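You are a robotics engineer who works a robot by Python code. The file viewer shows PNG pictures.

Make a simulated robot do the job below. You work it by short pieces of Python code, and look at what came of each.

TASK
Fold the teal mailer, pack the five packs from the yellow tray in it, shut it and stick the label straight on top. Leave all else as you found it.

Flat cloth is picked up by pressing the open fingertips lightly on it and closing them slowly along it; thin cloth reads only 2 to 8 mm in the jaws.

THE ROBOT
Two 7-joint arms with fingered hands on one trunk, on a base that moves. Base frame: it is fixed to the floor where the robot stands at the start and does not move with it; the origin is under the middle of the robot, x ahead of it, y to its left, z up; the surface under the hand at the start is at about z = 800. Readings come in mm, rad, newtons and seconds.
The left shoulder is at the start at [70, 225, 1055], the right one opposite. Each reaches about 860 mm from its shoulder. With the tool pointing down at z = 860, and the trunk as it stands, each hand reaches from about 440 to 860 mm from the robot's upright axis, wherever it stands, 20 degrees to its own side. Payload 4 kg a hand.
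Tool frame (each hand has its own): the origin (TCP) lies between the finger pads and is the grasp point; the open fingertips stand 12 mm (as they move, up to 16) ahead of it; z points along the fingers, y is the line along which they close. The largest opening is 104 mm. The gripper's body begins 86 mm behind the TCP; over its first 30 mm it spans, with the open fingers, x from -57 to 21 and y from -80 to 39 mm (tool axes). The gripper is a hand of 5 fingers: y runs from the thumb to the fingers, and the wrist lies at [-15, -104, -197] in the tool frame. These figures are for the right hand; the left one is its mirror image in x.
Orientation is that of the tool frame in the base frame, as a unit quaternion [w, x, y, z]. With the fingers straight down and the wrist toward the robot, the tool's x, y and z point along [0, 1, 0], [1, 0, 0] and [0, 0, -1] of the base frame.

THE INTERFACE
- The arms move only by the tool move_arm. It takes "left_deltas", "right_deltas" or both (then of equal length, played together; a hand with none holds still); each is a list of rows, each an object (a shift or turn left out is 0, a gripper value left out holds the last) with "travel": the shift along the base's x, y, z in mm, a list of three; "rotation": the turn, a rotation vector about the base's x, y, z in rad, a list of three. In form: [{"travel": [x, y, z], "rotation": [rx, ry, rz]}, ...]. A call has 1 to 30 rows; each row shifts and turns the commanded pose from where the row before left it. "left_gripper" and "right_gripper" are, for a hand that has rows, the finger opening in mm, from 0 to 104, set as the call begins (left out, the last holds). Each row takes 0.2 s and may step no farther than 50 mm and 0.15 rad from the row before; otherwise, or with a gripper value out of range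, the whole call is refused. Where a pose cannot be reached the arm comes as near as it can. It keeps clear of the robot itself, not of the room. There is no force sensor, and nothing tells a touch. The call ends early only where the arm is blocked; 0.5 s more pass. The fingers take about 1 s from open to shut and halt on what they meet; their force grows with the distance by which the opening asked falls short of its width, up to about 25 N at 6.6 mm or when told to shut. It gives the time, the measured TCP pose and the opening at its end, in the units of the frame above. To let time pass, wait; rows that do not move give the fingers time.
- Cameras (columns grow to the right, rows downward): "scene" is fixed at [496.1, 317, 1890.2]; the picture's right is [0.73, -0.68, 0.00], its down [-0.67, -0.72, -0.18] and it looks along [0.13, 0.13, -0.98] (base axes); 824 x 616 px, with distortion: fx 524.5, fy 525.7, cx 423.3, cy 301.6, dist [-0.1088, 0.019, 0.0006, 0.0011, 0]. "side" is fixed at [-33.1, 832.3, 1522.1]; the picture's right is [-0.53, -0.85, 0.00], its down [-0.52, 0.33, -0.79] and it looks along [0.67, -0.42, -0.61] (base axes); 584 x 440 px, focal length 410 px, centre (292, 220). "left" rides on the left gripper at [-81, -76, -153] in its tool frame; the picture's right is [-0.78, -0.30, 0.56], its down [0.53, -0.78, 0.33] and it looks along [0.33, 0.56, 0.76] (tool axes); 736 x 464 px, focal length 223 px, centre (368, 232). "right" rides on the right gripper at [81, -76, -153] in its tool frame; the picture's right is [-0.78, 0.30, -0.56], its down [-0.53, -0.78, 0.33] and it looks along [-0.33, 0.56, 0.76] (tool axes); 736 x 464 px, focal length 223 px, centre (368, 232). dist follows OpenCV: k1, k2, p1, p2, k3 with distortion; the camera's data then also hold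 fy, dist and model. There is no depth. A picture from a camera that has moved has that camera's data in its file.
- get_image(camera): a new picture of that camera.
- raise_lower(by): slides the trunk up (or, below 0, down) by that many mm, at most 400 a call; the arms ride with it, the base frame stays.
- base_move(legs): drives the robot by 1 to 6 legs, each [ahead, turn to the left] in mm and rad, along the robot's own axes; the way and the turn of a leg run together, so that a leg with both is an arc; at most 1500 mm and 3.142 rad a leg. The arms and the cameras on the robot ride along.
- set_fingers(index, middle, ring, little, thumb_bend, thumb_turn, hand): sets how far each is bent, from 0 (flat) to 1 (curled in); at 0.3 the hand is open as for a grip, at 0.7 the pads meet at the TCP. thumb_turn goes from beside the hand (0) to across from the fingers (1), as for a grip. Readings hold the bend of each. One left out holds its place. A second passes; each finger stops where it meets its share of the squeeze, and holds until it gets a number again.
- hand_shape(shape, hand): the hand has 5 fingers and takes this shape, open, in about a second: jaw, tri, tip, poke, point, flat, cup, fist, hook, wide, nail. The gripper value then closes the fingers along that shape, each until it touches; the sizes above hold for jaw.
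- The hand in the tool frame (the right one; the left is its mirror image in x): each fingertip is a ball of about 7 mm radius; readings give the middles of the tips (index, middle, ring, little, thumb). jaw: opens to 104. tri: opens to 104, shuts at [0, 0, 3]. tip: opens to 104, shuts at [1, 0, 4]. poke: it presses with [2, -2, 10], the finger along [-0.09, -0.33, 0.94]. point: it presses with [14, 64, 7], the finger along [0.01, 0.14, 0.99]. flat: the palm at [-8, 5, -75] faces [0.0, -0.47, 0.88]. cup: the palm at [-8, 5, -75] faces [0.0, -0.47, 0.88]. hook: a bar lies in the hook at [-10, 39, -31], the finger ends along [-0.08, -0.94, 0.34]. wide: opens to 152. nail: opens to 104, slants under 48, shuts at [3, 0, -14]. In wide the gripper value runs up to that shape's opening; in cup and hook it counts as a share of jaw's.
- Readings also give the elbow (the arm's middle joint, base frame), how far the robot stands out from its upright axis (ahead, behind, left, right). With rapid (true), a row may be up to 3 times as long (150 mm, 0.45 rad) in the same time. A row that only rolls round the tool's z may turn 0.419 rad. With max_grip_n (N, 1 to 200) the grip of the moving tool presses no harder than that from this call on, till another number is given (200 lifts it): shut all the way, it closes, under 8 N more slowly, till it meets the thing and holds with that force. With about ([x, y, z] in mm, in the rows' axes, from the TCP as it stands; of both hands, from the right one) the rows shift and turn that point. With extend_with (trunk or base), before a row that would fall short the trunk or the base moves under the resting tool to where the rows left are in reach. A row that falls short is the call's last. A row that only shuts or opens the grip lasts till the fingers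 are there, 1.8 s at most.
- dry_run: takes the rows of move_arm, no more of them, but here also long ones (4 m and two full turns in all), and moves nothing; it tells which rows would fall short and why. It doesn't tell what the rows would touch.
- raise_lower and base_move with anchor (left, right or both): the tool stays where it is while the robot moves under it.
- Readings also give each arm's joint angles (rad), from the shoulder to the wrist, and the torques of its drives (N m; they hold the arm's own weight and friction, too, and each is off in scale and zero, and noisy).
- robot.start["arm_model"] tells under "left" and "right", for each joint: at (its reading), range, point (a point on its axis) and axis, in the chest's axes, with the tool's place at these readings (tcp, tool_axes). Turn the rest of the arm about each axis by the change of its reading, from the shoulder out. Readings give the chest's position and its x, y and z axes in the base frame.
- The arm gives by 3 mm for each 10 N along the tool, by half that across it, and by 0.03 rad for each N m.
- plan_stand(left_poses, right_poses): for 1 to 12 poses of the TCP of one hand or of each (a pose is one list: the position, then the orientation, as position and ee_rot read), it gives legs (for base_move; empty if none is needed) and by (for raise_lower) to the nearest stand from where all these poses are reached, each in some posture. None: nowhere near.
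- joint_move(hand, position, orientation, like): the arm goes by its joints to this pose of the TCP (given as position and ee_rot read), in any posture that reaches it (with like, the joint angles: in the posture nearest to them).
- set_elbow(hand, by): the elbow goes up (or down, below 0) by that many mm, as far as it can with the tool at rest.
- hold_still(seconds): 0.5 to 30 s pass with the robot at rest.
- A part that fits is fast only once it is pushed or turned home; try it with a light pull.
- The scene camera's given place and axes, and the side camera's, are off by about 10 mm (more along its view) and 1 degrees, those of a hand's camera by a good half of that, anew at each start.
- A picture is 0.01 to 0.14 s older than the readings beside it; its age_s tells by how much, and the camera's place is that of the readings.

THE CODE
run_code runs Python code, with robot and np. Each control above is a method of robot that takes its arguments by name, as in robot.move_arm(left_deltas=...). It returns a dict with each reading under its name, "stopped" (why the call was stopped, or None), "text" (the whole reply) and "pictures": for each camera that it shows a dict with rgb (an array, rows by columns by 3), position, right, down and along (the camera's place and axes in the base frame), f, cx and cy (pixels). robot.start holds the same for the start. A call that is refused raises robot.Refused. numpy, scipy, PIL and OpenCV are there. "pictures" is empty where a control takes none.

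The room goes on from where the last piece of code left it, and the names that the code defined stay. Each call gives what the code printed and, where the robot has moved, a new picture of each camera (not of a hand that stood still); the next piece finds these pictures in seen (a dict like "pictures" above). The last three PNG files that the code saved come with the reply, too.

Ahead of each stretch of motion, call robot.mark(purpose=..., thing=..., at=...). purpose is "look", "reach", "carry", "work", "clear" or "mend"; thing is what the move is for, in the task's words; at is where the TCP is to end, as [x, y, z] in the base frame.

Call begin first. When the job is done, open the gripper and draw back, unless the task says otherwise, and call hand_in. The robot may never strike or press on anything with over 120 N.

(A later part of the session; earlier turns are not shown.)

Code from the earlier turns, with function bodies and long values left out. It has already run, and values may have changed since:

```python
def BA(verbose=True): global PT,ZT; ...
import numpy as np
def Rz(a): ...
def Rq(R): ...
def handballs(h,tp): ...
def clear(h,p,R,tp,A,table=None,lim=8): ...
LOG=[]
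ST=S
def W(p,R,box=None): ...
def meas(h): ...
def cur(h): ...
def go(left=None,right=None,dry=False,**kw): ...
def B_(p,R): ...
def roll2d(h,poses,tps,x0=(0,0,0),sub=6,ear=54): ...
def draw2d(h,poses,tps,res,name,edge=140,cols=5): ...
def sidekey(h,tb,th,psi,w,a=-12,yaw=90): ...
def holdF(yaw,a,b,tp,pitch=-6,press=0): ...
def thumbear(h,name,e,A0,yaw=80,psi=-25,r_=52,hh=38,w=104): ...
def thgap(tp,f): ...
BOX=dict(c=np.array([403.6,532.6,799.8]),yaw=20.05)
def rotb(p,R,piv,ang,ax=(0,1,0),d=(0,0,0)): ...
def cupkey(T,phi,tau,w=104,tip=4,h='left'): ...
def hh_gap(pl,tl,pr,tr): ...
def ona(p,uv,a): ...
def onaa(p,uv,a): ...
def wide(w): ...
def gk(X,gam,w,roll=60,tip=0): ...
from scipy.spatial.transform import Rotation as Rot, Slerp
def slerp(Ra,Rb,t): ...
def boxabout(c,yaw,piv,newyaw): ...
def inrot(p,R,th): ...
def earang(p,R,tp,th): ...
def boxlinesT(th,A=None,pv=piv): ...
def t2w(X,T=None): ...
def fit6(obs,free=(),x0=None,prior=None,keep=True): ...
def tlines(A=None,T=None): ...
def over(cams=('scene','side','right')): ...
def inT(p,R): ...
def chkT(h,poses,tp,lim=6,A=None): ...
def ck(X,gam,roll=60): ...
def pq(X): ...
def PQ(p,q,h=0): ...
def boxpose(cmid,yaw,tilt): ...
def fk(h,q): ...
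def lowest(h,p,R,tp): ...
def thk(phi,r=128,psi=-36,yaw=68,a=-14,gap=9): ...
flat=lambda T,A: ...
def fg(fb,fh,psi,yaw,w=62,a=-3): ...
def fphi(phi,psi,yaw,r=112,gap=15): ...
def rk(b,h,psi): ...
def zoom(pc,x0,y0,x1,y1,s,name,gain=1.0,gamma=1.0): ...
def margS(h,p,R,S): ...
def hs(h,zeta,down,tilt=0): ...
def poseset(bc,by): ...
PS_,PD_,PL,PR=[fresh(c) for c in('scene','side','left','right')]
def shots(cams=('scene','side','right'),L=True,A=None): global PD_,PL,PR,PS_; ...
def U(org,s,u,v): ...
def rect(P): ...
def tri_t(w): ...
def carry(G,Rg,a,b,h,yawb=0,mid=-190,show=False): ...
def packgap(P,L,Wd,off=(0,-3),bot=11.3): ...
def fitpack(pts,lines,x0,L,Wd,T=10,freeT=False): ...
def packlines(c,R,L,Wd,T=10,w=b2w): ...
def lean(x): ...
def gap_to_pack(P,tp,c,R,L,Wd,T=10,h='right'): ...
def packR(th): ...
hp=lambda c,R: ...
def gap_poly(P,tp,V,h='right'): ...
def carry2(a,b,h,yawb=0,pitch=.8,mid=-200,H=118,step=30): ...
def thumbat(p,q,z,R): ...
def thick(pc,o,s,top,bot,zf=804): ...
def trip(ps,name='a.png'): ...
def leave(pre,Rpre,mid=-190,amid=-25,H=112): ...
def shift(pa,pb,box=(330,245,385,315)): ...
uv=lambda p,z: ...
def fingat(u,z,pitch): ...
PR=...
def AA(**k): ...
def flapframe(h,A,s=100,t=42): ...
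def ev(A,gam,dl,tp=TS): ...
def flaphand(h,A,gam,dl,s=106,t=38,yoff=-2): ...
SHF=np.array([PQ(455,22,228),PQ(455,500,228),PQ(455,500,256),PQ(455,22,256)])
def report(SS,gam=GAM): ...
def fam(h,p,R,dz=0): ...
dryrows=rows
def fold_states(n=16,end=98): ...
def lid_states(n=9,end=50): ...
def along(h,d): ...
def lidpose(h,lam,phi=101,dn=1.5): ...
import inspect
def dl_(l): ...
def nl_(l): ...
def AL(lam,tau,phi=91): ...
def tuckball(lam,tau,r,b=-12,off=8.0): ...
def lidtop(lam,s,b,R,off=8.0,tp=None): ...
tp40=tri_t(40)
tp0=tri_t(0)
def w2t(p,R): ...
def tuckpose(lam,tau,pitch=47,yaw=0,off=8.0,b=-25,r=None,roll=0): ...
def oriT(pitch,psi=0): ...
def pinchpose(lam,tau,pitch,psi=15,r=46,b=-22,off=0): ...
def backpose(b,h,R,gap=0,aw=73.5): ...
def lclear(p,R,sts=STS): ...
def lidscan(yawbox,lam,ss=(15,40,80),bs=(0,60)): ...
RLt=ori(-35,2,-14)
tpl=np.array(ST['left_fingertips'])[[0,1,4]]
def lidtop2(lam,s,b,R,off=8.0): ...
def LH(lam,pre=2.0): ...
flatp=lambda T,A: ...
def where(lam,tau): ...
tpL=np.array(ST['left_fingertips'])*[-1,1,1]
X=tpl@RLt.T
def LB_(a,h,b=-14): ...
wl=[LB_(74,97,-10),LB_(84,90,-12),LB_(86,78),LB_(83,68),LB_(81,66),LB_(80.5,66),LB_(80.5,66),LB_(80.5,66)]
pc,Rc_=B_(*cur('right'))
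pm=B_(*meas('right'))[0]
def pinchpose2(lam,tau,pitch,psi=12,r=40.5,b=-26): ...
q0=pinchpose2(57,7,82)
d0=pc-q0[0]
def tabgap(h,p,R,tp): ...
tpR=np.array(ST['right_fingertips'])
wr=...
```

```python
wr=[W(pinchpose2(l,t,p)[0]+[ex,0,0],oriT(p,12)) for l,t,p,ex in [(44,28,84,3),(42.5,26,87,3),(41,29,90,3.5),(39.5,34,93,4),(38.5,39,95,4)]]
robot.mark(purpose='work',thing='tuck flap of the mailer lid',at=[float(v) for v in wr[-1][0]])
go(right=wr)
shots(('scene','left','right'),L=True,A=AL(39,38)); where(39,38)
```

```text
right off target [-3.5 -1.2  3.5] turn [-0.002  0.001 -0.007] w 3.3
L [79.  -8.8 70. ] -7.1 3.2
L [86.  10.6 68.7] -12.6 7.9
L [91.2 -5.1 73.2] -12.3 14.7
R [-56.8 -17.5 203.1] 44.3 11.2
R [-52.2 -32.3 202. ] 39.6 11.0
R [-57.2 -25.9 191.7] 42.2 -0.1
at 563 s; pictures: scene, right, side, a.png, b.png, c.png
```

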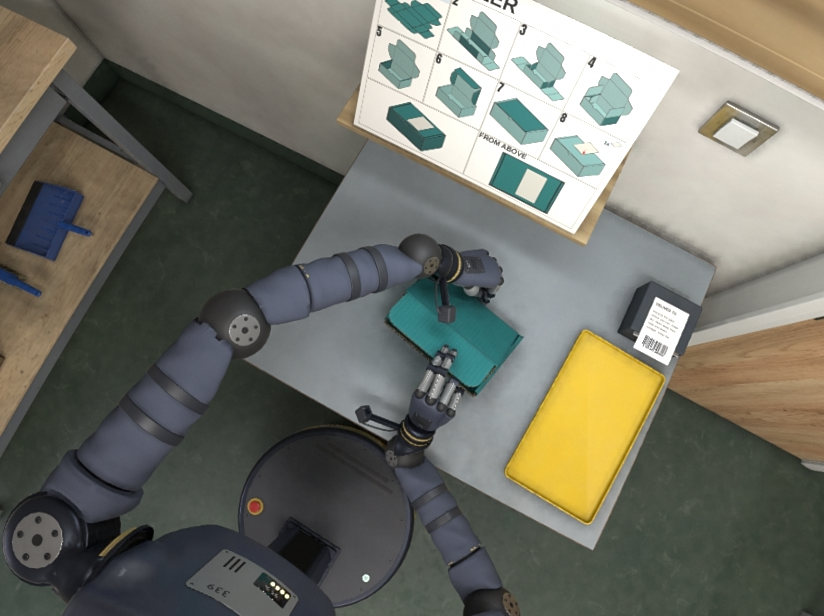

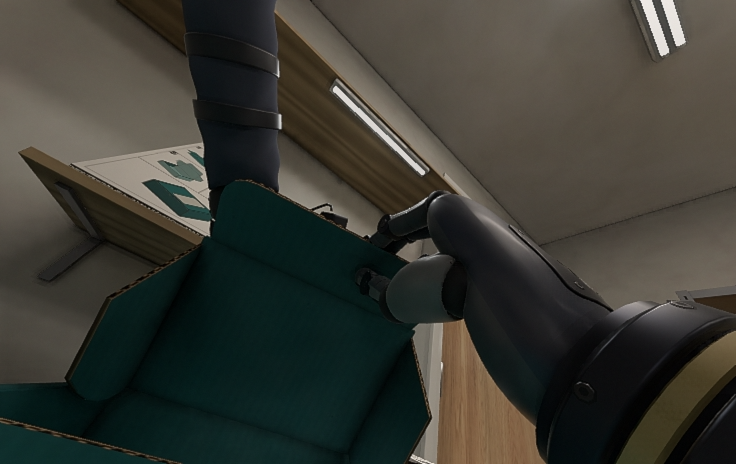

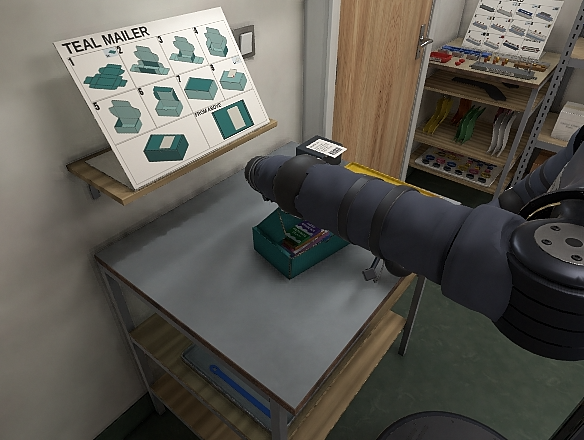

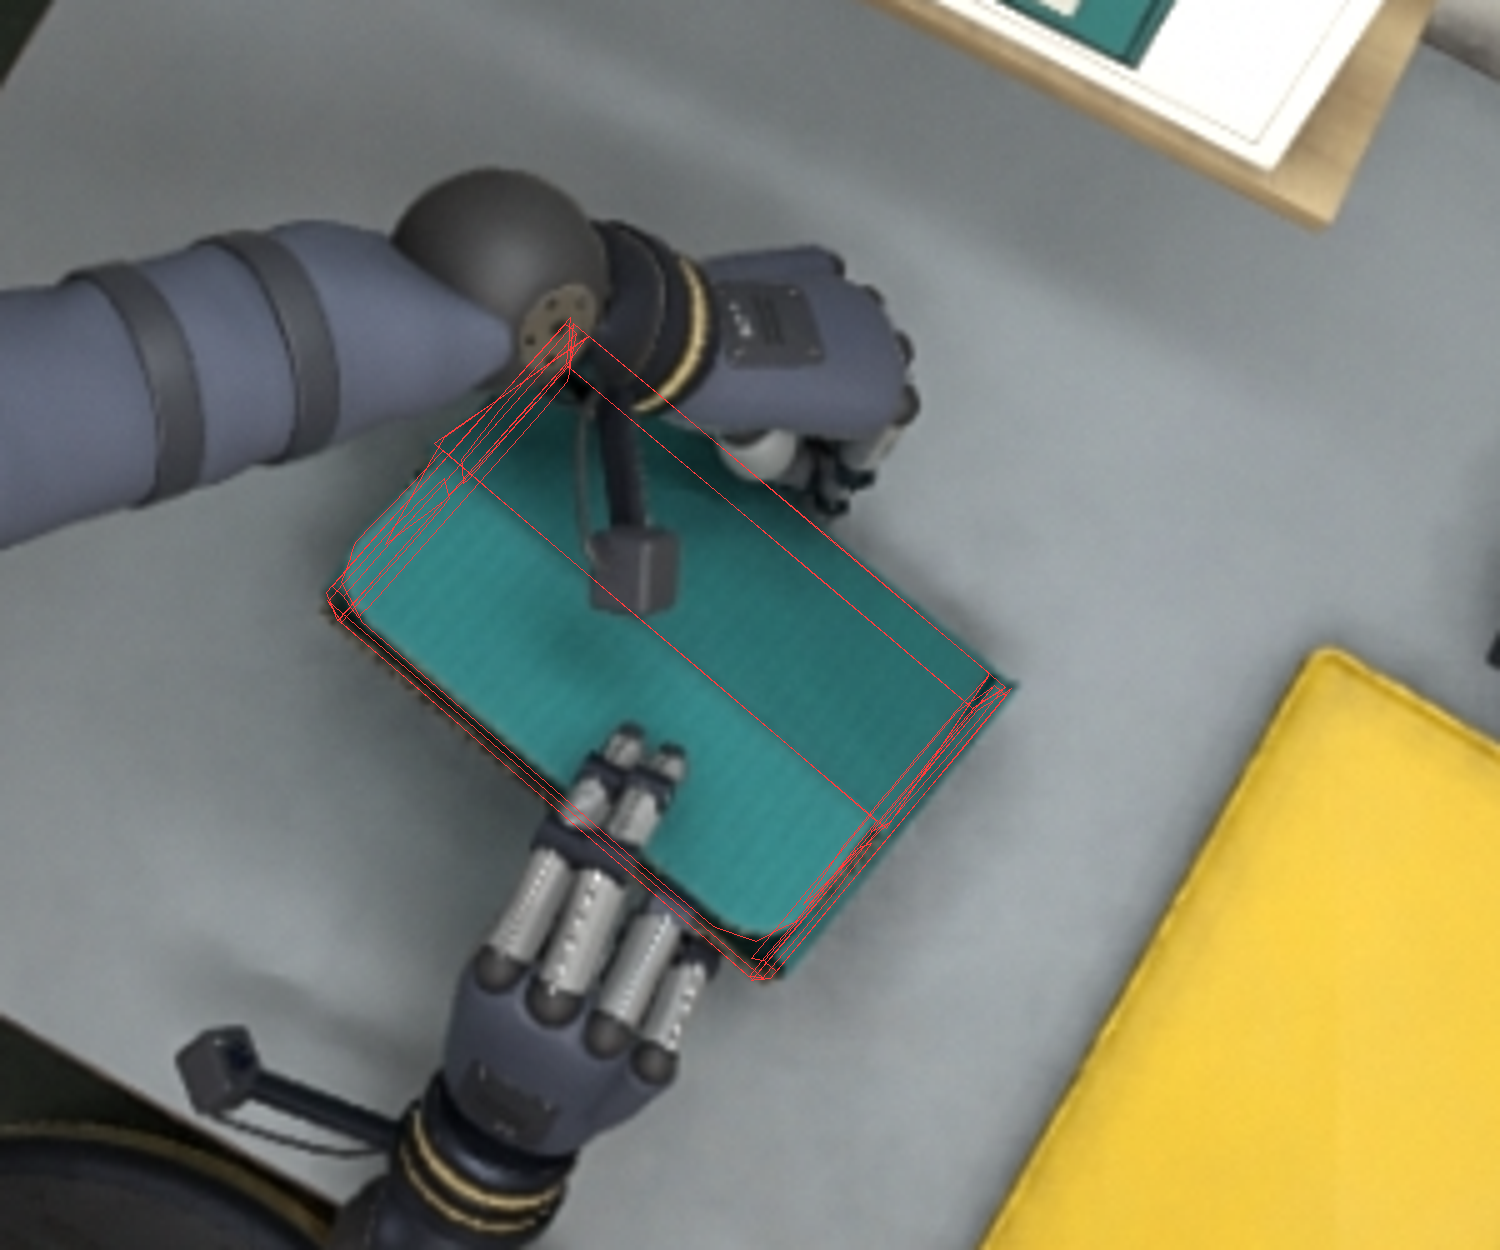

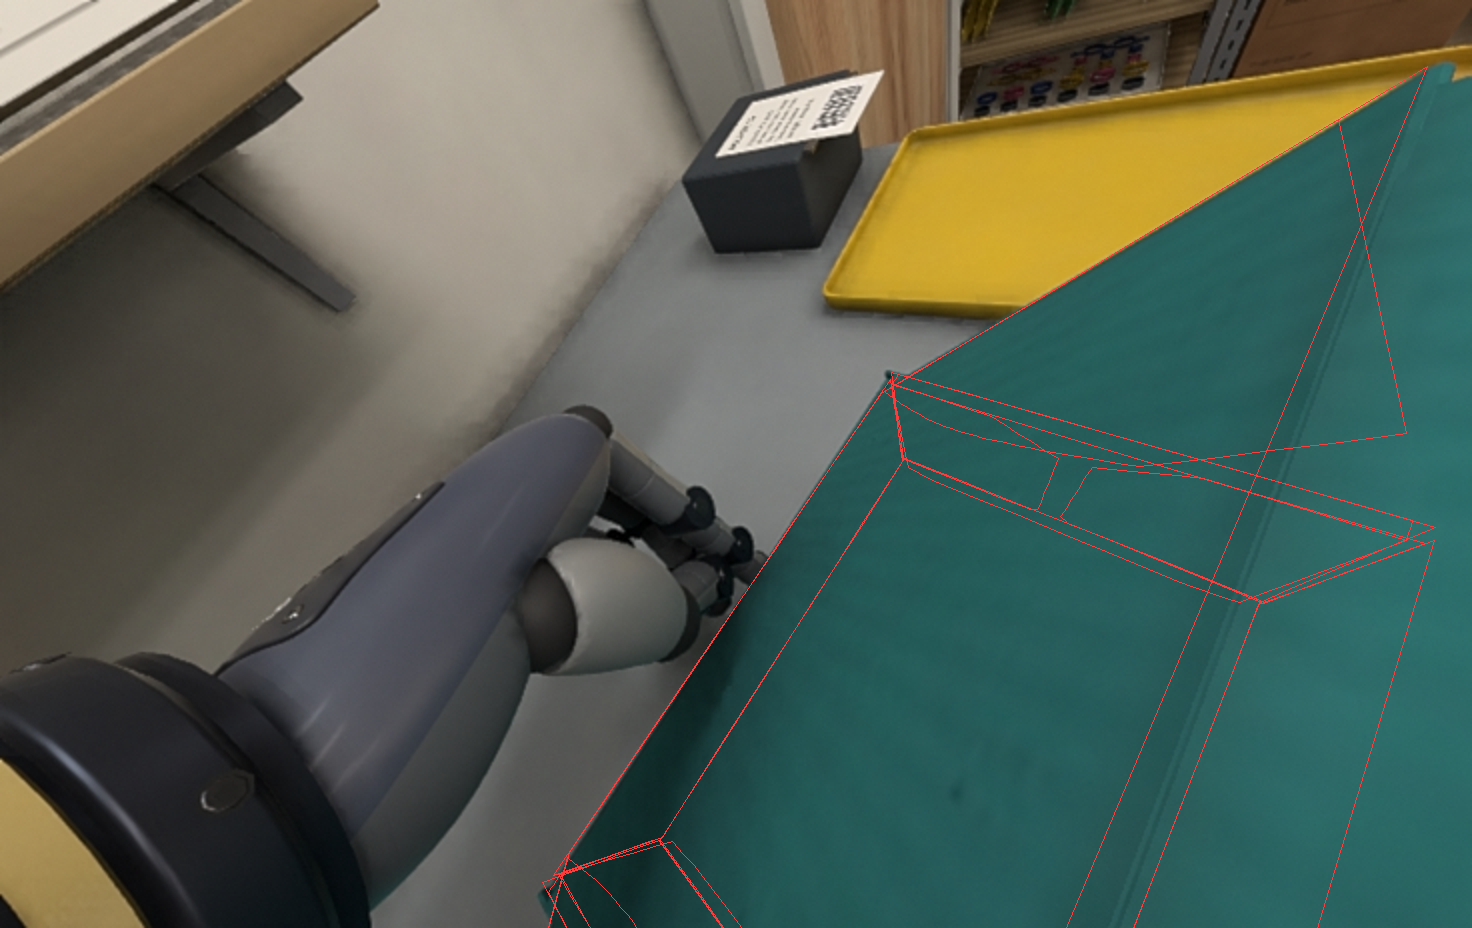

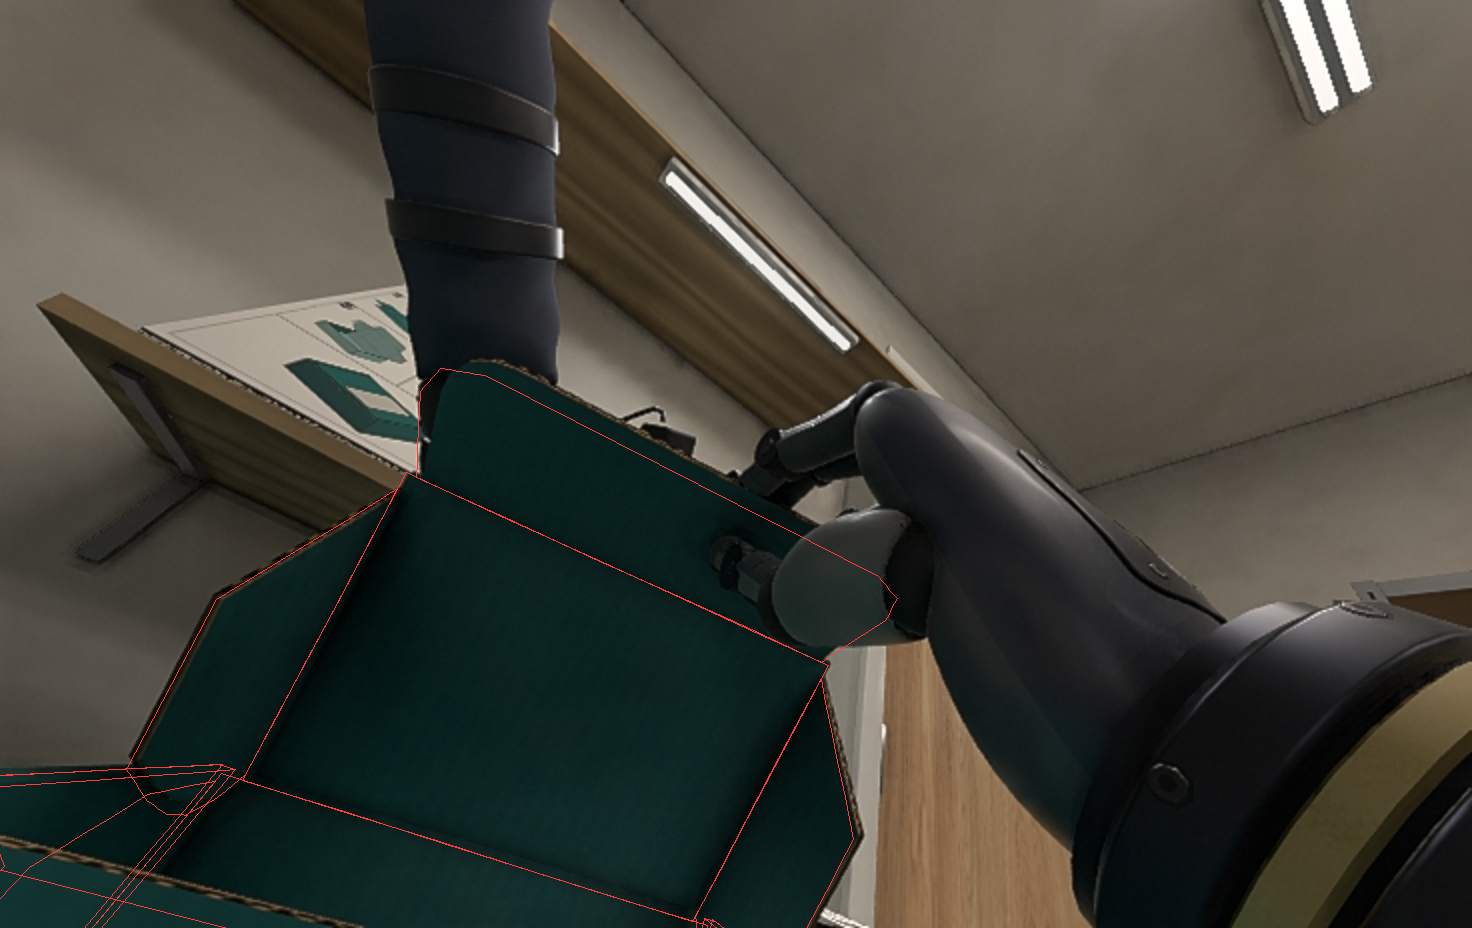

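```python
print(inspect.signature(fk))
AM=robot.start['arm_model']
def jac(h,r):
    M=AM[h]; q=np.array(r[h+'_joint angles']); J=M['joints'] if isinstance(M,dict) and 'joints' in M else M
    T=np.eye(4); P=[];Ax=[]
    for j,qq in zip(J,q):
        a=np.array(j['axis'],float); p=np.array(j['point'],float)
        P.append(T[:3,:3]@p+T[:3,3]); Ax.append(T[:3,:3]@a)
        Rj=Rot.from_rotvec(a*(qq-j['at'])).as_matrix(); Tj=np.eye(4); Tj[:3,:3]=Rj; Tj[:3,3]=p-Rj@p; T=T@Tj
    tcp=T[:3,:3]@np.array(M['tcp'])+T[:3,3]; Rc=np.array(r['chest axes']).reshape(3,3).T; Rb=Rz(-BOX['yaw'])@Rc
    return np.array([np.r_[Rb@np.cross(a,tcp-p)/1000,Rb@a] for a,p in zip(Ax,P)])
print(type(AM['right']), list(AM['right'].keys()) if isinstance(AM['right'],dict) else '')
for r in LOG[-7:]:
    print(r['time'],r['right_joint torques'],np.round(r['right_joint angles'],2),r['left_joint torques'])
try:
    for h in ('right','left'):
        for i,j in [(-2,-3),(-1,-3)]:
            J=jac(h,LOG[i]); d=np.array(LOG[i][h+'_joint torques'])-np.array(LOG[j][h+'_joint torques'])
            print(h,i,np.linalg.lstsq(J,d,rcond=None)[0].round(2),np.linalg.lstsq(J[:,:3],d,rcond=None)[0].round(1))
except Exception as e: print(e, AM['right'])
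```

```text
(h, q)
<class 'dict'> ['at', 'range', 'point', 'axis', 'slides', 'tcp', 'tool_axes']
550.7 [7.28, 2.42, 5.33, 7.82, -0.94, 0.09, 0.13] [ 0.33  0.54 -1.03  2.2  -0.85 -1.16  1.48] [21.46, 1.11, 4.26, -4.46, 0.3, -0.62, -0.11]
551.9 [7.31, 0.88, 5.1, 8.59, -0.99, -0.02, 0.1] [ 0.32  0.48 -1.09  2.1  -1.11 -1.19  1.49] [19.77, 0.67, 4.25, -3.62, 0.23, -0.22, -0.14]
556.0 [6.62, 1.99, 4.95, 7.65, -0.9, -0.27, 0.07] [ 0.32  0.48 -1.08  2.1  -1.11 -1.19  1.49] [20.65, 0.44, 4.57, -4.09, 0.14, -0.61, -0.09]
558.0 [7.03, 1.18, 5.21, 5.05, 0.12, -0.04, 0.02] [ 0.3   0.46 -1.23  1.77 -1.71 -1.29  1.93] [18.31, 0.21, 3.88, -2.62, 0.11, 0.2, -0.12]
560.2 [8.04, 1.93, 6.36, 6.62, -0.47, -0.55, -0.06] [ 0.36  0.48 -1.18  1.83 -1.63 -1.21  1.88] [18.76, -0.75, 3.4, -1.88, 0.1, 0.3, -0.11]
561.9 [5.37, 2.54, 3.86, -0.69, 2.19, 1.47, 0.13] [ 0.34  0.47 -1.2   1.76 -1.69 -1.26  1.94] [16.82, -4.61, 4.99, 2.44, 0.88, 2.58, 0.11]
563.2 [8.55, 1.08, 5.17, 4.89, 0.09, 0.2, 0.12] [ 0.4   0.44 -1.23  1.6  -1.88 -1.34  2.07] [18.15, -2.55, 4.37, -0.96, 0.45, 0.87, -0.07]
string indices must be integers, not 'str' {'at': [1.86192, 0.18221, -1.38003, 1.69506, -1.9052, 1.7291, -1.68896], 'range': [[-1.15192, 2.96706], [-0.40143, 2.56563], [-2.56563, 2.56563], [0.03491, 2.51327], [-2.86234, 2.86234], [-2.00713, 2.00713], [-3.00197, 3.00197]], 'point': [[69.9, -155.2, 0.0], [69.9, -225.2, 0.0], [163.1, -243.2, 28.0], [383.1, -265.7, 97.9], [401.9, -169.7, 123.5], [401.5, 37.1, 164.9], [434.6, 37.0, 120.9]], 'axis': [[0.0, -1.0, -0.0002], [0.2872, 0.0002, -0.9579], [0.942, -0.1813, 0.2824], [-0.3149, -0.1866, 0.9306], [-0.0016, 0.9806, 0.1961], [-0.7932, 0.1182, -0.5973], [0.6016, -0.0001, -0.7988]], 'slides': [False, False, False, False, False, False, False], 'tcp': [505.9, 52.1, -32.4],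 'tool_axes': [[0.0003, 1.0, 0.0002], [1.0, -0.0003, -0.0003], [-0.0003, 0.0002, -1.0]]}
at 563 s; pictures: none, as the robot has not moved
```

```python
def jac(h,r):
    M=AM[h]; q=np.array(r[h+'_joint angles']); T=np.eye(4); P=[];Ax=[]
    for a,p,q0,qq in zip(np.array(M['axis'],float),np.array(M['point'],float),M['at'],q):
        P.append(T[:3,:3]@p+T[:3,3]); Ax.append(T[:3,:3]@a)
        Rj=Rot.from_rotvec(a*(qq-q0)).as_matrix(); Tj=np.eye(4); Tj[:3,:3]=Rj; Tj[:3,3]=p-Rj@p; T=T@Tj
    tcp=T[:3,:3]@np.array(M['tcp'])+T[:3,3]; Rb=Rz(np.degrees(0.29)-BOX['yaw'])
    return np.array([np.r_[Rb@np.cross(a,tcp-p)/1000,Rb@a] for a,p in zip(Ax,P)])
for h in ('right','left'):
    for i,j in [(-2,-3),(-1,-3),(-2,-4),(-1,-4),(-3,-4),(-1,-6)]:
        J=jac(h,LOG[i]); d=np.array(LOG[i][h+'_joint torques'])-np.array(LOG[j][h+'_joint torques'])
        print(h,i,j,np.linalg.lstsq(J,d,rcond=None)[0].round(2),np.linalg.lstsq(J[:,:3],d,rcond=None)[0].round(1))
zoom(PR,0,160,460,464,3,'a.png',2.4,0.6); zoom(PR,320,220,420,320,12,'b.png',2.6,0.55); zoom(PD_,240,170,380,295,9,'c.png',1.3,0.75)
```

```text
right -2 -3 [ 14.18  10.05 -20.5    0.89  -2.29  -0.08] [ 13.6   8.6 -15.1]
right -1 -3 [ 6.09  5.94 -6.16  0.56 -1.25  0.07] [ 5.1  5.1 -3. ]
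right -2 -4 [ 11.87   5.46 -14.89   0.44  -1.64   0.39] [ 11.3   5.2 -11.4]
right -1 -4 [ 3.22  1.42 -0.04 -0.06 -0.49  0.46] [2.8 1.9 0.7]
right -3 -4 [-2.39 -4.64  5.25 -0.42  0.57  0.46] [-2.4 -3.5  3.6]
right -1 -6 [ 12.01   6.5  -10.82   1.16  -2.55  -0.28] [10.3  4.1 -4.3]
left -2 -3 [-10.81  -2.07   3.47  -0.68  -0.09  -0.43] [-11.5  -2.8   4.1]
left -1 -3 [ 3.73 -2.25 -1.29 -0.55  0.93 -0.97] [-1.4 -2.3  0.3]
left -2 -4 [-17.76  -3.5    6.75   0.69  -0.85   0.82] [-13.1  -3.3   5.2]
left -1 -4 [-3.12 -3.66  1.95  0.82  0.17  0.26] [-3.  -2.8  1.4]
left -3 -4 [-6.75 -1.42  3.2   1.37 -0.74  1.22] [-1.6 -0.5  1.1]
left -1 -6 [-5.81 -3.88  0.83  0.85 -0.03  0.39] [-4.8 -3.1  0.1]
at 563 s; pictures: a.png, b.png, c.png
```

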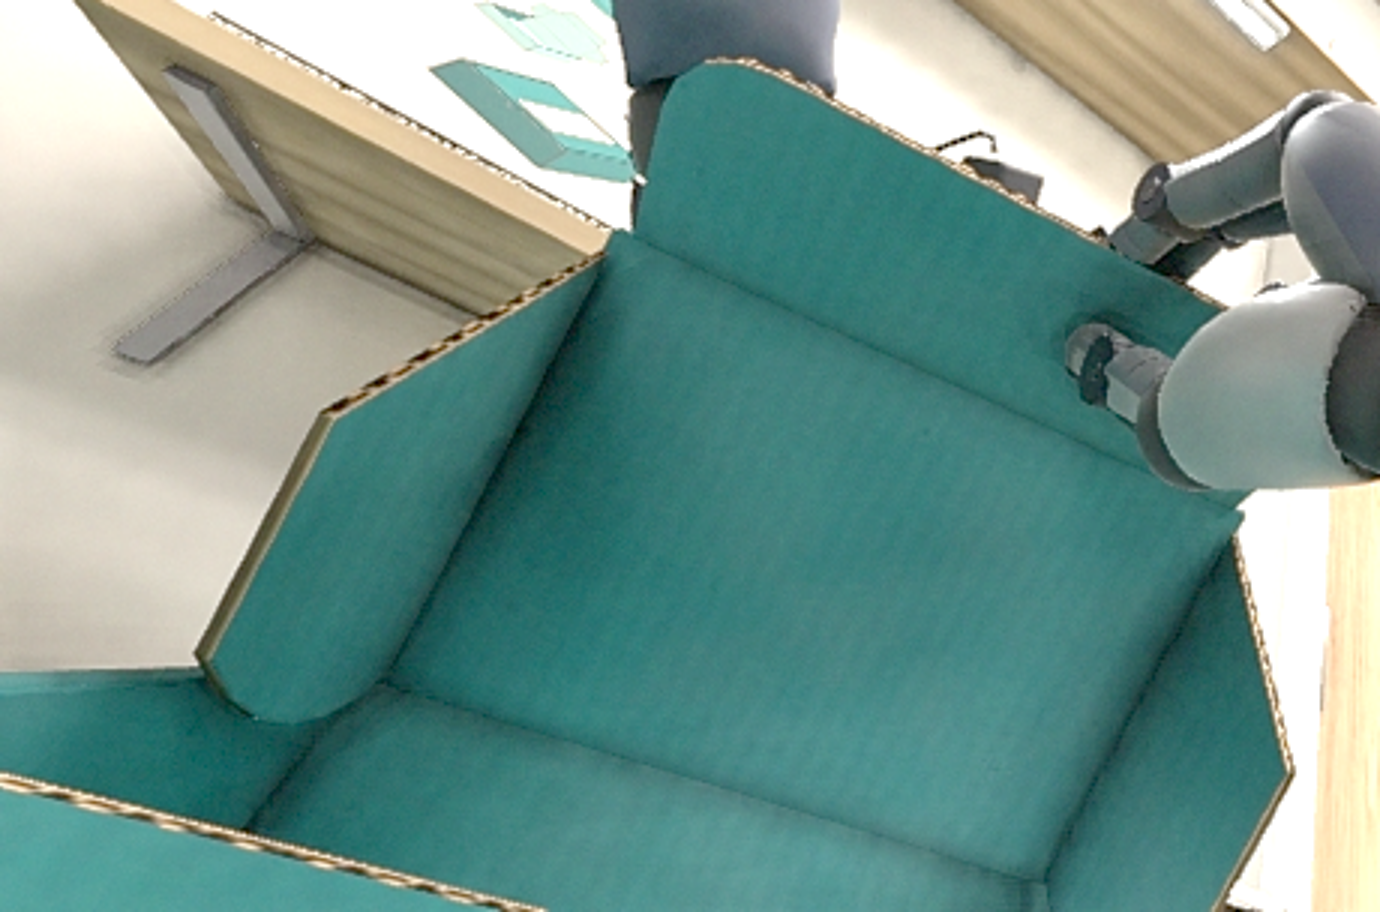

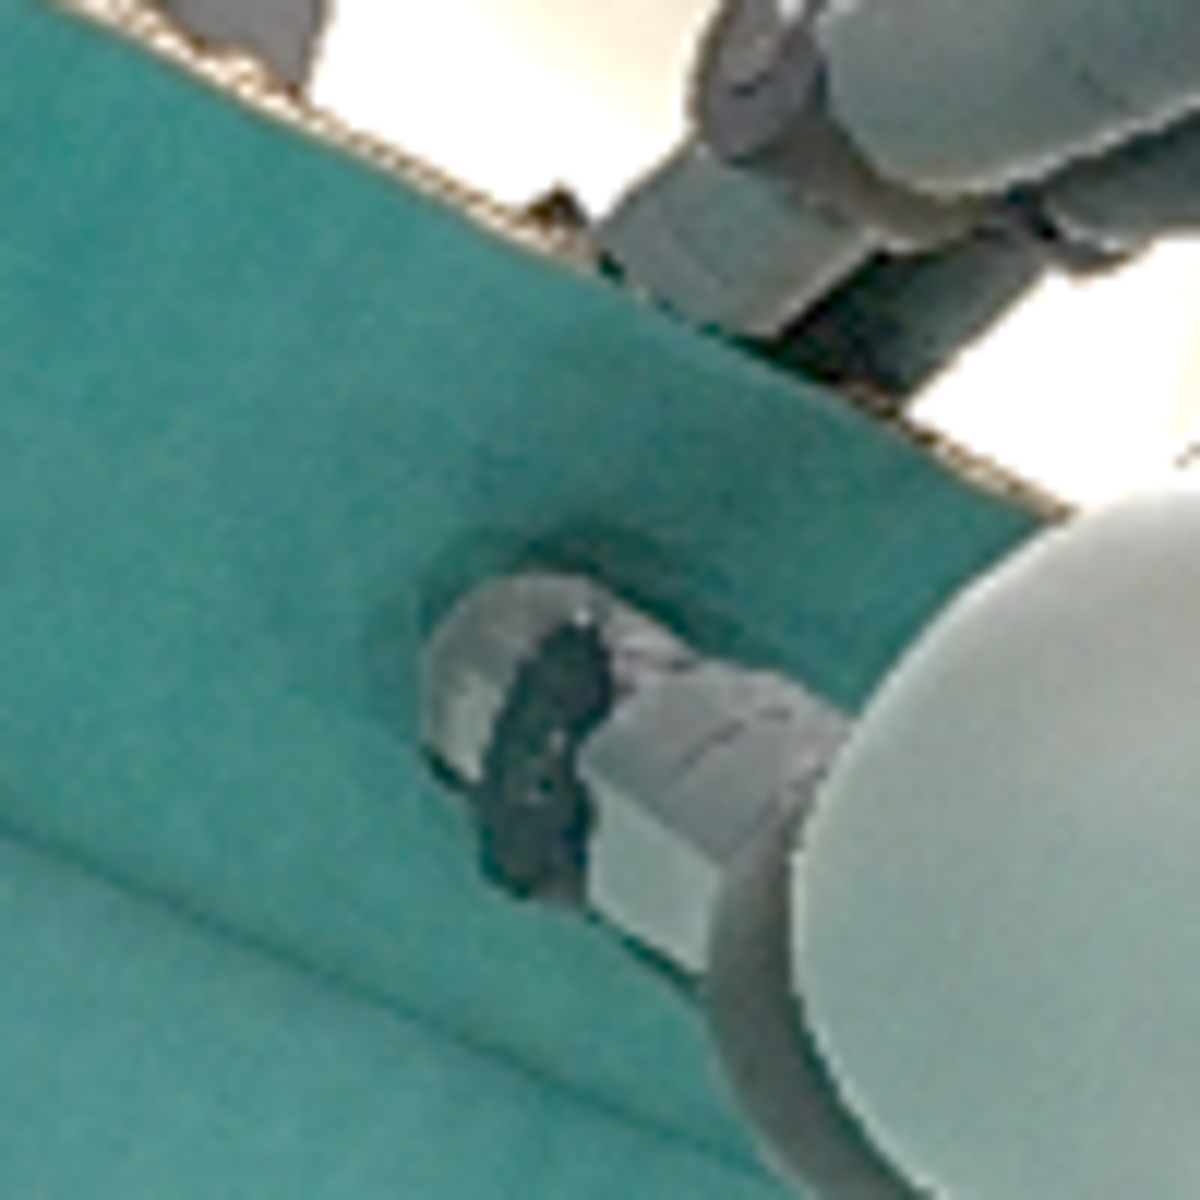

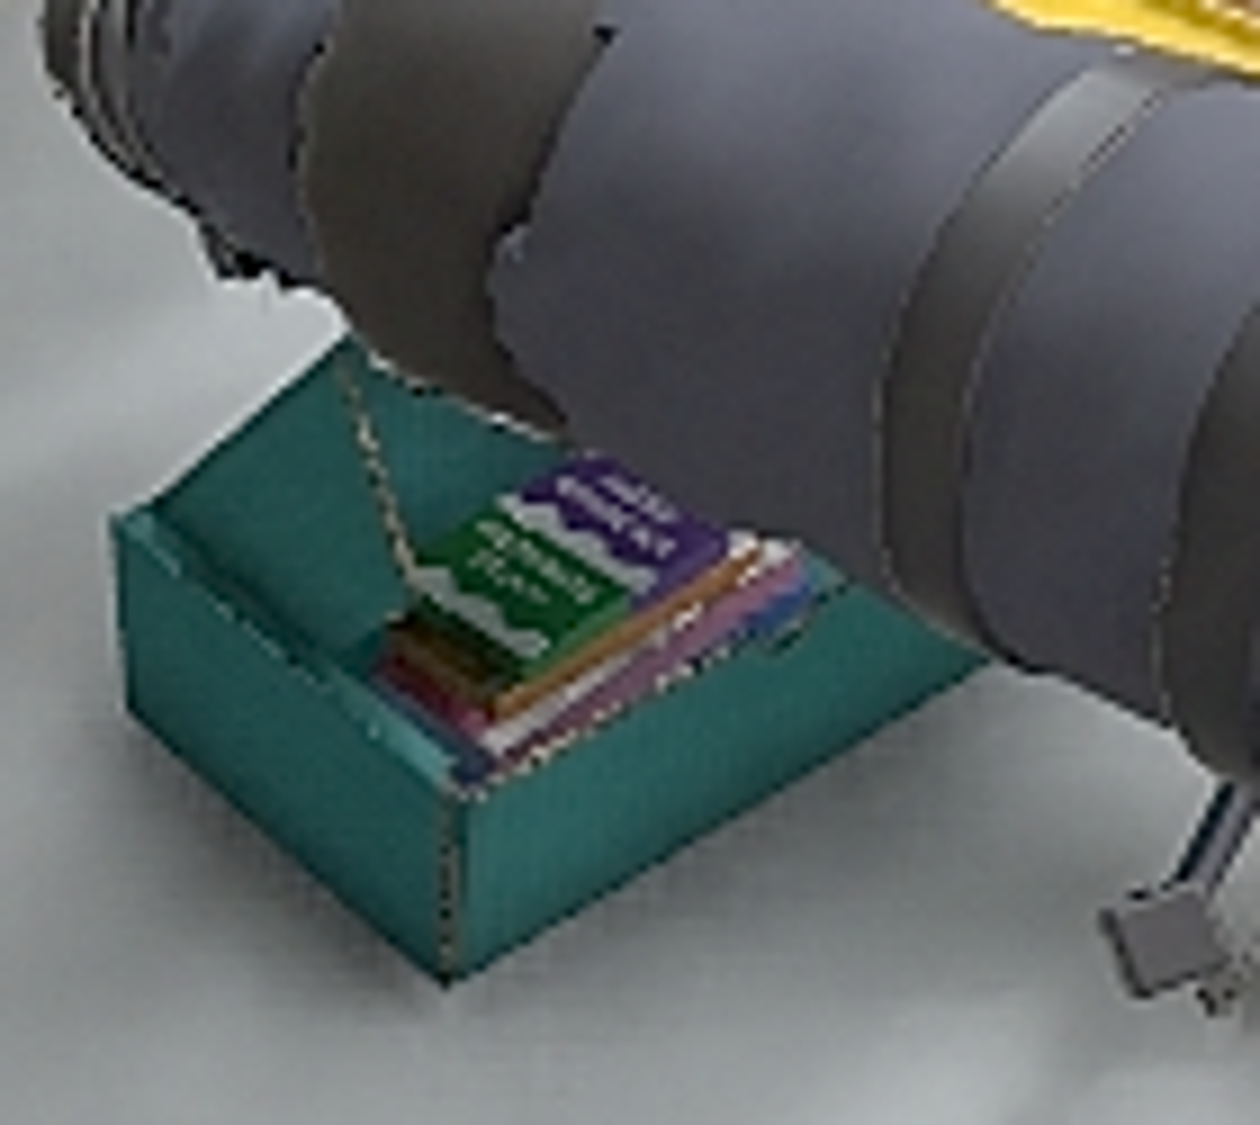

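```python
wr=[cur('right')]*3+[W(pinchpose2(l,t,p)[0]+[ex,0,0],oriT(p,12)) for l,t,p,ex in [(38.6,44,94.5,4),(38.8,49,93,4),(39,54,91.5,4),(39.3,59,90,4),(39.6,63,89,4),(40,67,88,4)]]
print([tabgap('right',*w,tp0)[0] for w in wr])
robot.mark(purpose='work',thing='tuck flap of the mailer lid',at=[float(v) for v in wr[-1][0]])
go(right=wr,max_grip_n=8)
shots(('scene','left','right'),L=True,A=AL(40,62)); where(40,62); print(ST['right_joint torques'])
```

```text
[23.0, 23.0, 23.0, 20.9, 21.7, 22.7, 23.7, 23.8, 23.8]
right off target [-7.4 -3.7  8.1] turn [ 0.011 -0.025 -0.01 ] w 4.2
L [79.6 -9.3 69.2] -8.2 3.1
L [86.7 10.1 67.9] -13.8 7.6
L [91.8 -5.6 72.5] -13.5 14.5
R [-59.7 -19.1 189.5] 39.0 17.3
R [-56. -36. 189.] 35.5 16.0
R [-63.9 -28.4 175.5] 46.0 4.4
[5.94, 2.49, 4.51, 1.04, 1.67, 1.19, 0.03]
at 566 s; pictures: scene, right, side, a.png, b.png, c.png
```

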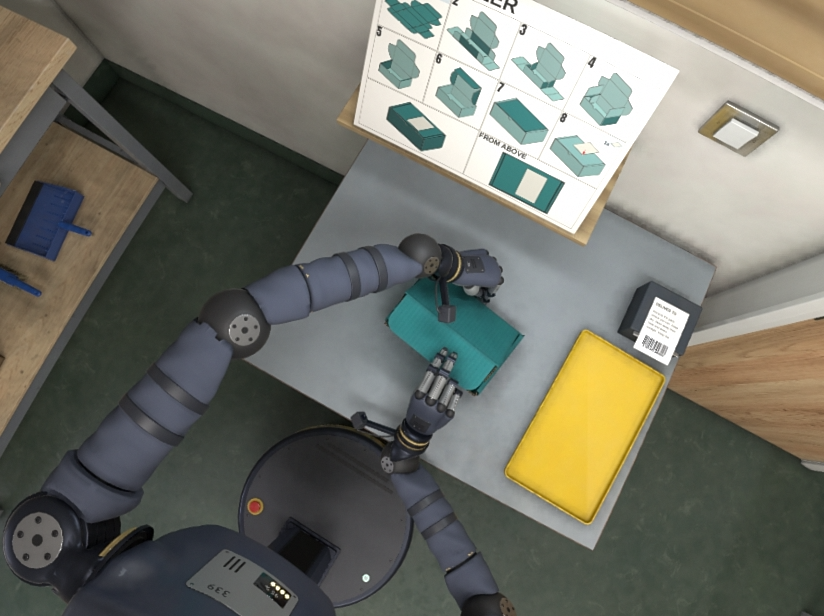

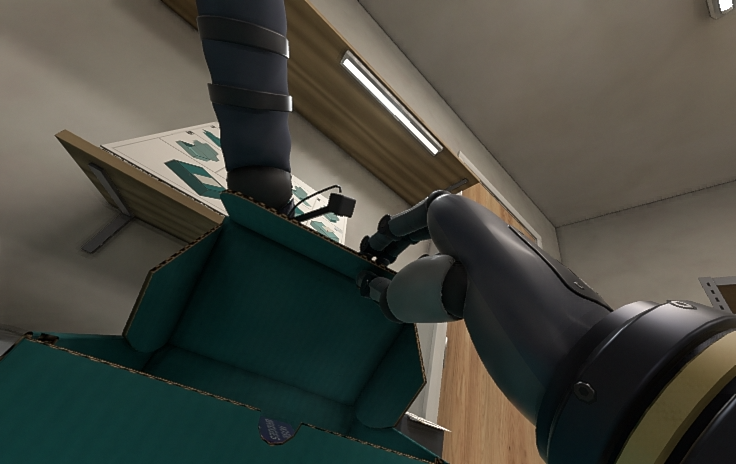

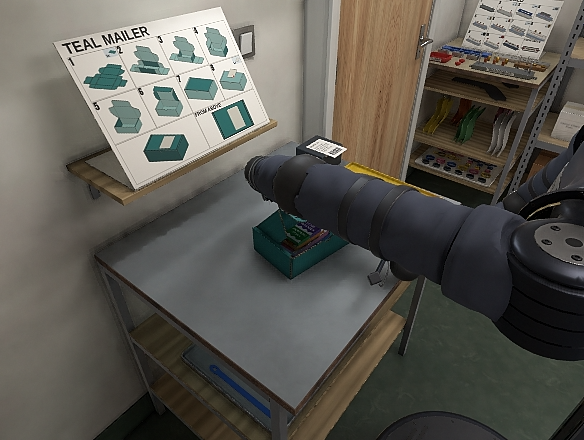

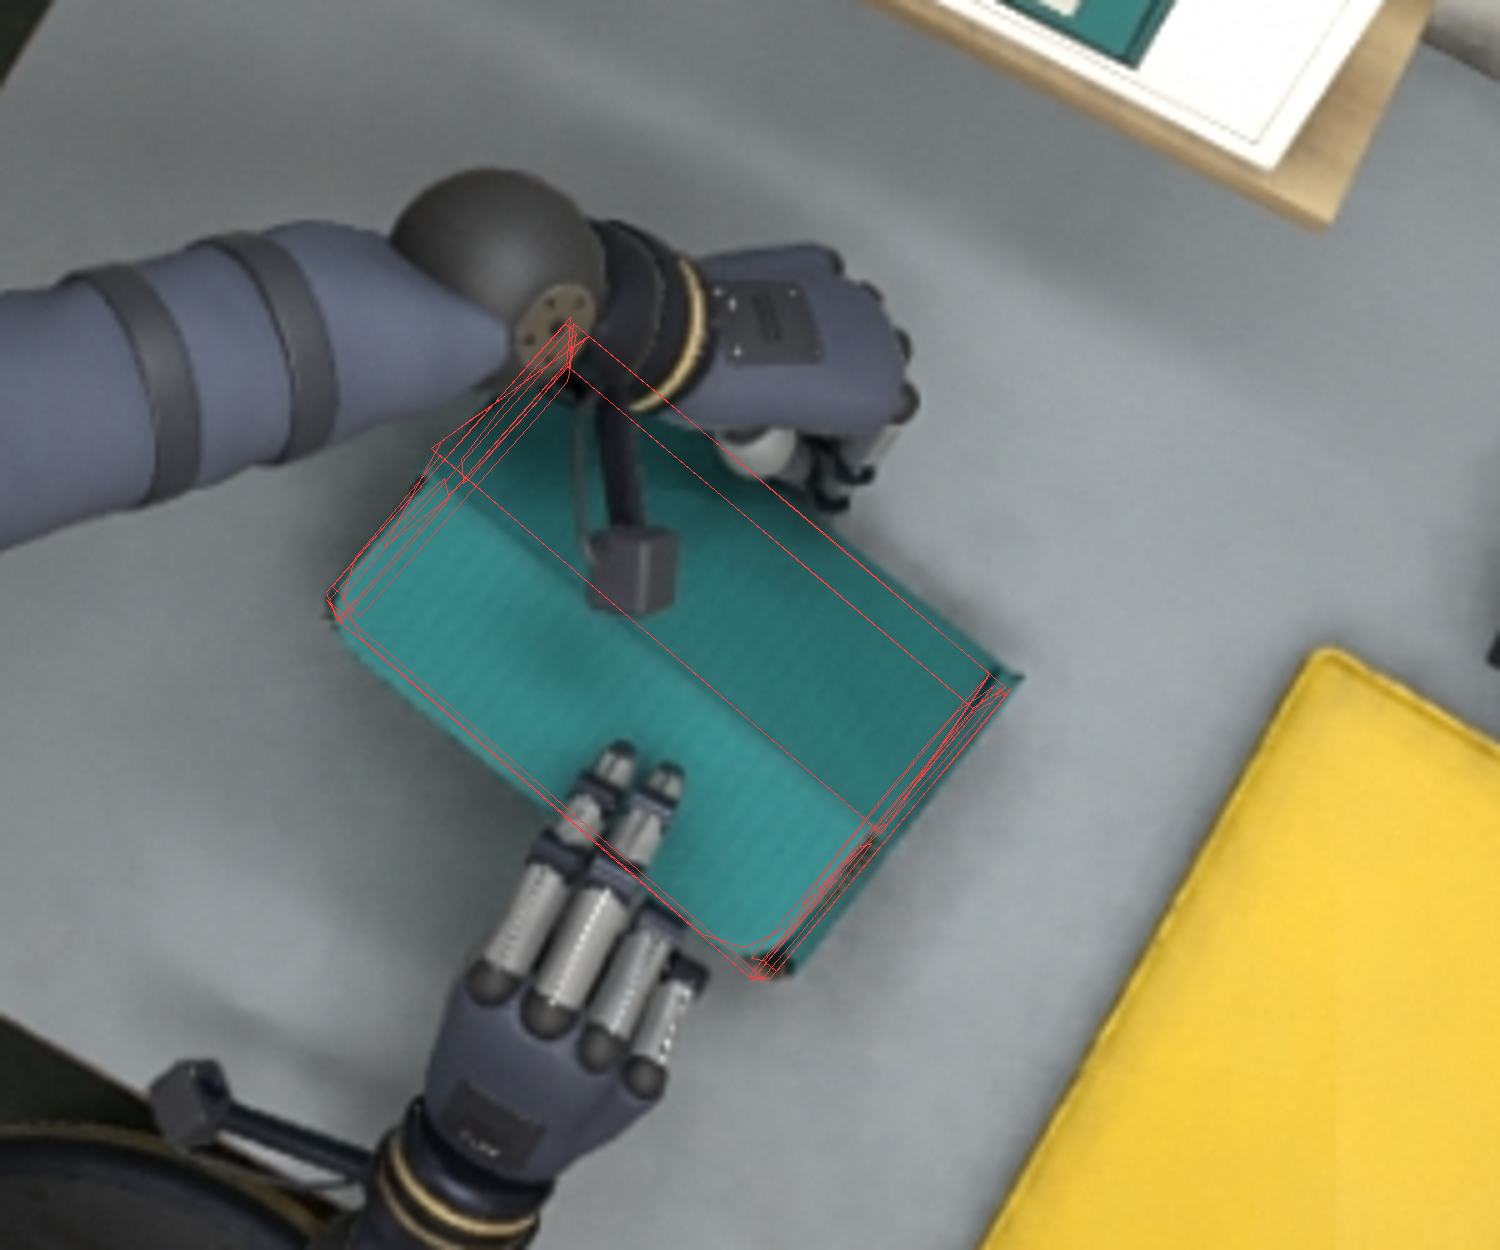

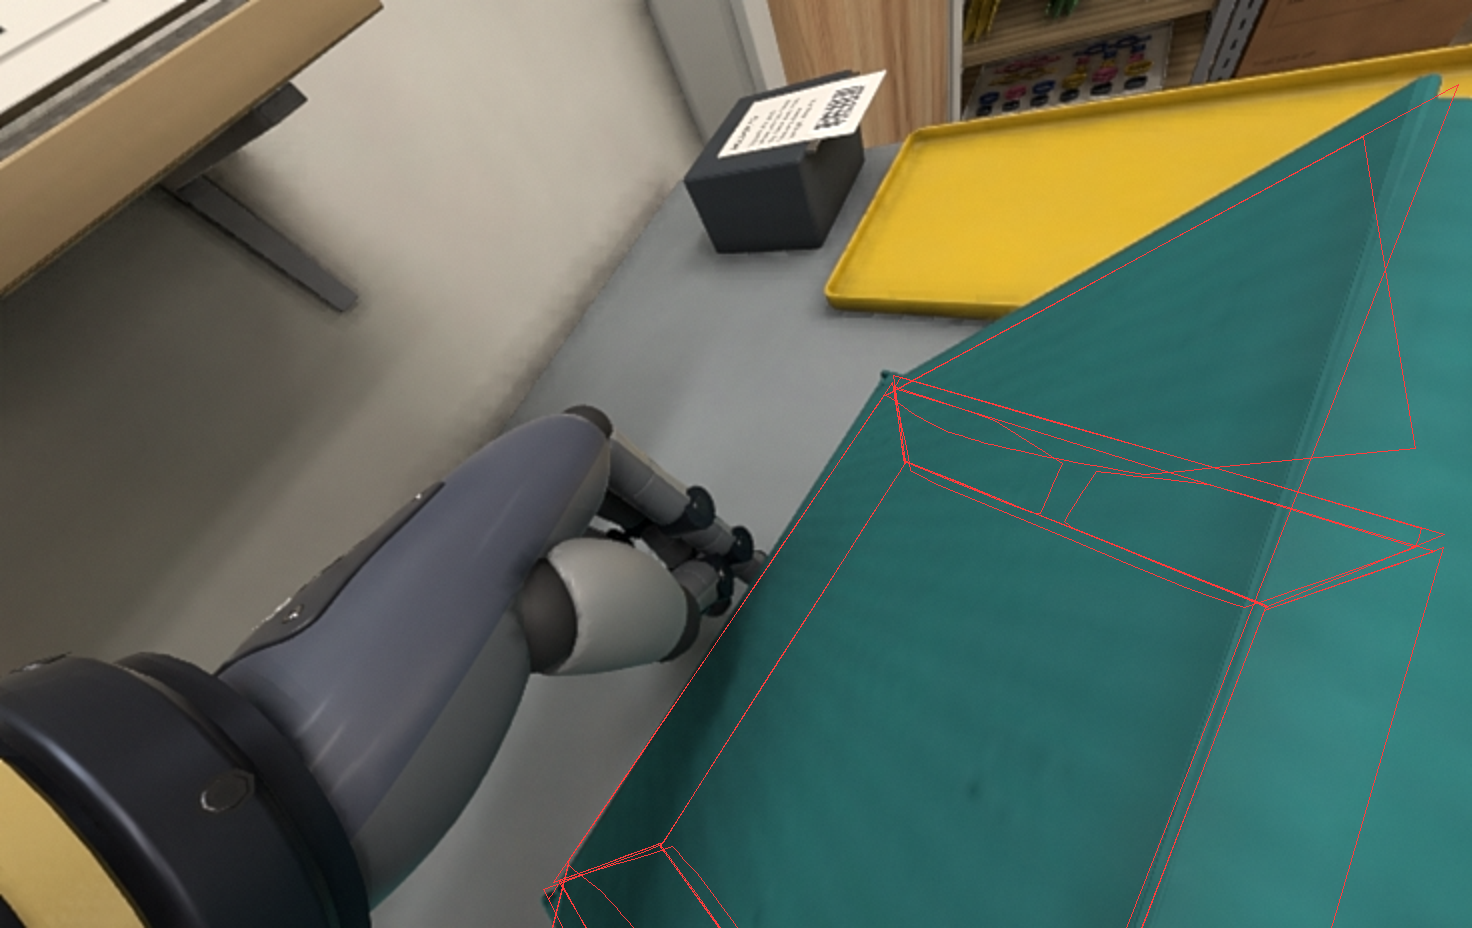

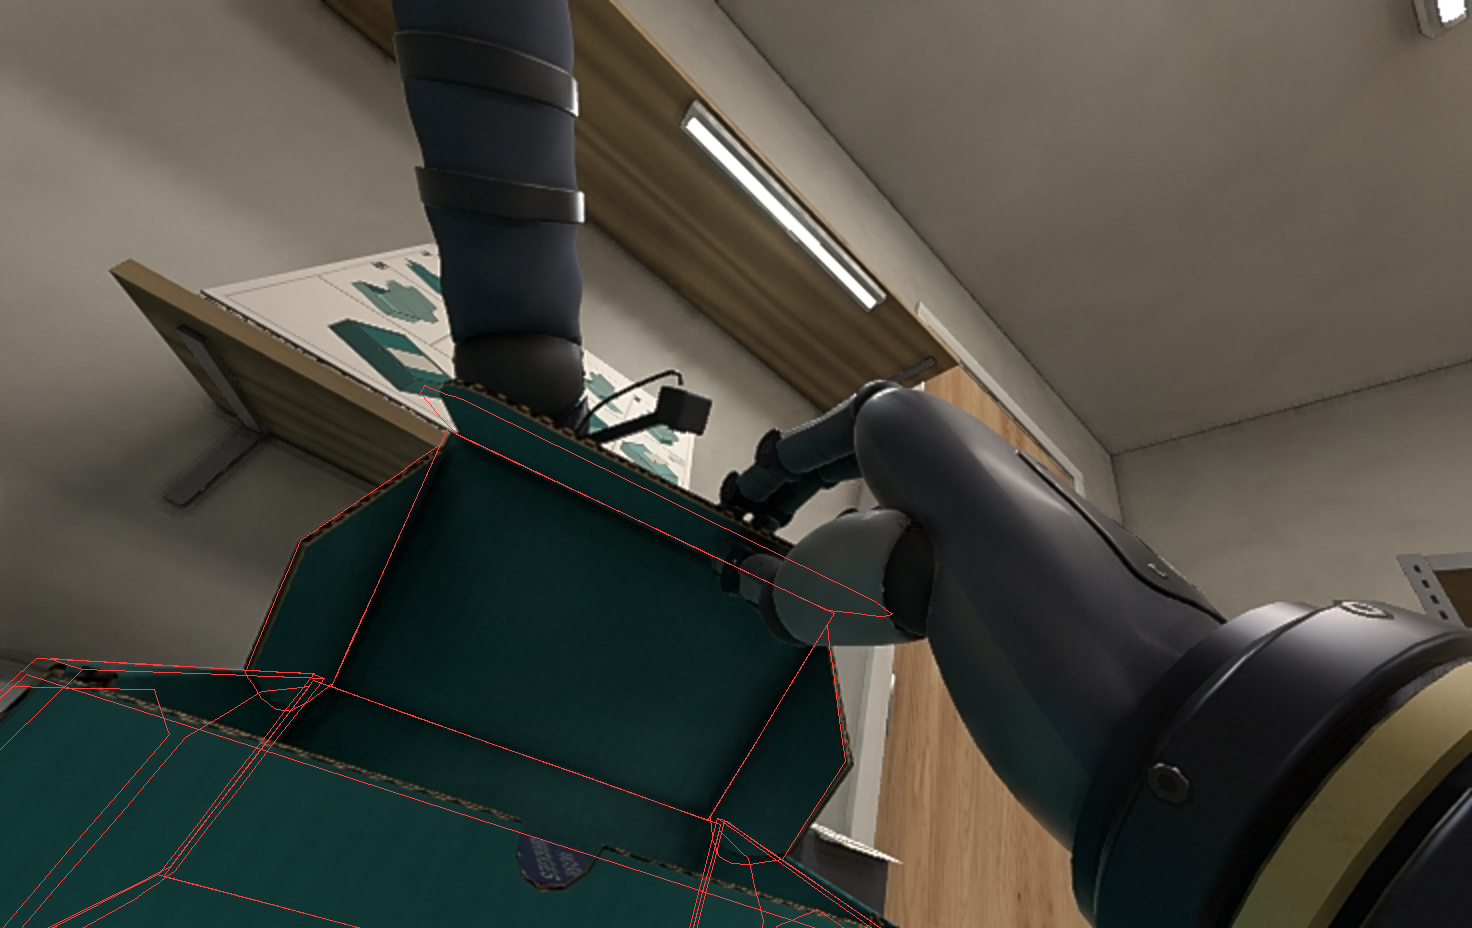

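```python
BOX.update(c=BOX['c']+Rz(BOX['yaw'])@np.array([2.0,0,0]),yaw=BOX['yaw']+0.5)   # box has shifted about 2 mm against the backstop
def pushpose(lam,tau,pitch,psi,r,off,b=-22):
    R=oriT(pitch,psi); X=tp40[:2]@R.T
    return tuckball(lam,tau,r,b,off)-X.mean(0),R
for l,t,p,ps,r in [(41,35,62,8,55),(41,60,58,5,52),(43,85,54,2,48),(50,103,50,0,45),(58,103,50,0,44),(68,100,50,0,43)]:
    q=pushpose(l,t,p,ps,r,8); print(l,t,q[0].round(0),fam('right',*W(*q)),clear('right',*q,tp40,AL(l,t),None,12),tabgap('right',*W(*q),tp40),round(hh_gap(cur('left'),tpL,W(*q),tp40)))
wr=[W(pinchpose2(l,t,p)[0]+[ex,0,0],oriT(p,12)) for l,t,p,ex in [(40.2,72,87,2),(40.5,77,86,2),(40.8,81,85,2)]]
print([tabgap('right',*w,tp0)[0] for w in wr],B_(*cur('right'))[0].round(1),[B_(*w)[0].round(1) for w in wr])
```

```text
Traceback (most recent call last):
  File "code299", line 6, in <module>
    q=pushpose(l,t,p,ps,r,8); print(l,t,q[0].round(0),fam('right',*W(*q)),clear('right',*q,tp40,AL(l,t),None,12),tabgap('right',*W(*q),tp40),round(hh_gap(cur('left'),tpL,W(*q),tp40)))
                                                      ~~~^^^^^^^^^^^^^^^^
  File "code240", line 4, in fam
    for m,q,e_ in allik(h,Rc.T@(p-c),Rc.T@R,48):
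                  ~~~~~^^^^^^^^^^^^^^^^^^^^^^^^
AttributeError: 'list' object has no attribute 'T'
at 566 s; pictures: none, as the robot has not moved
```

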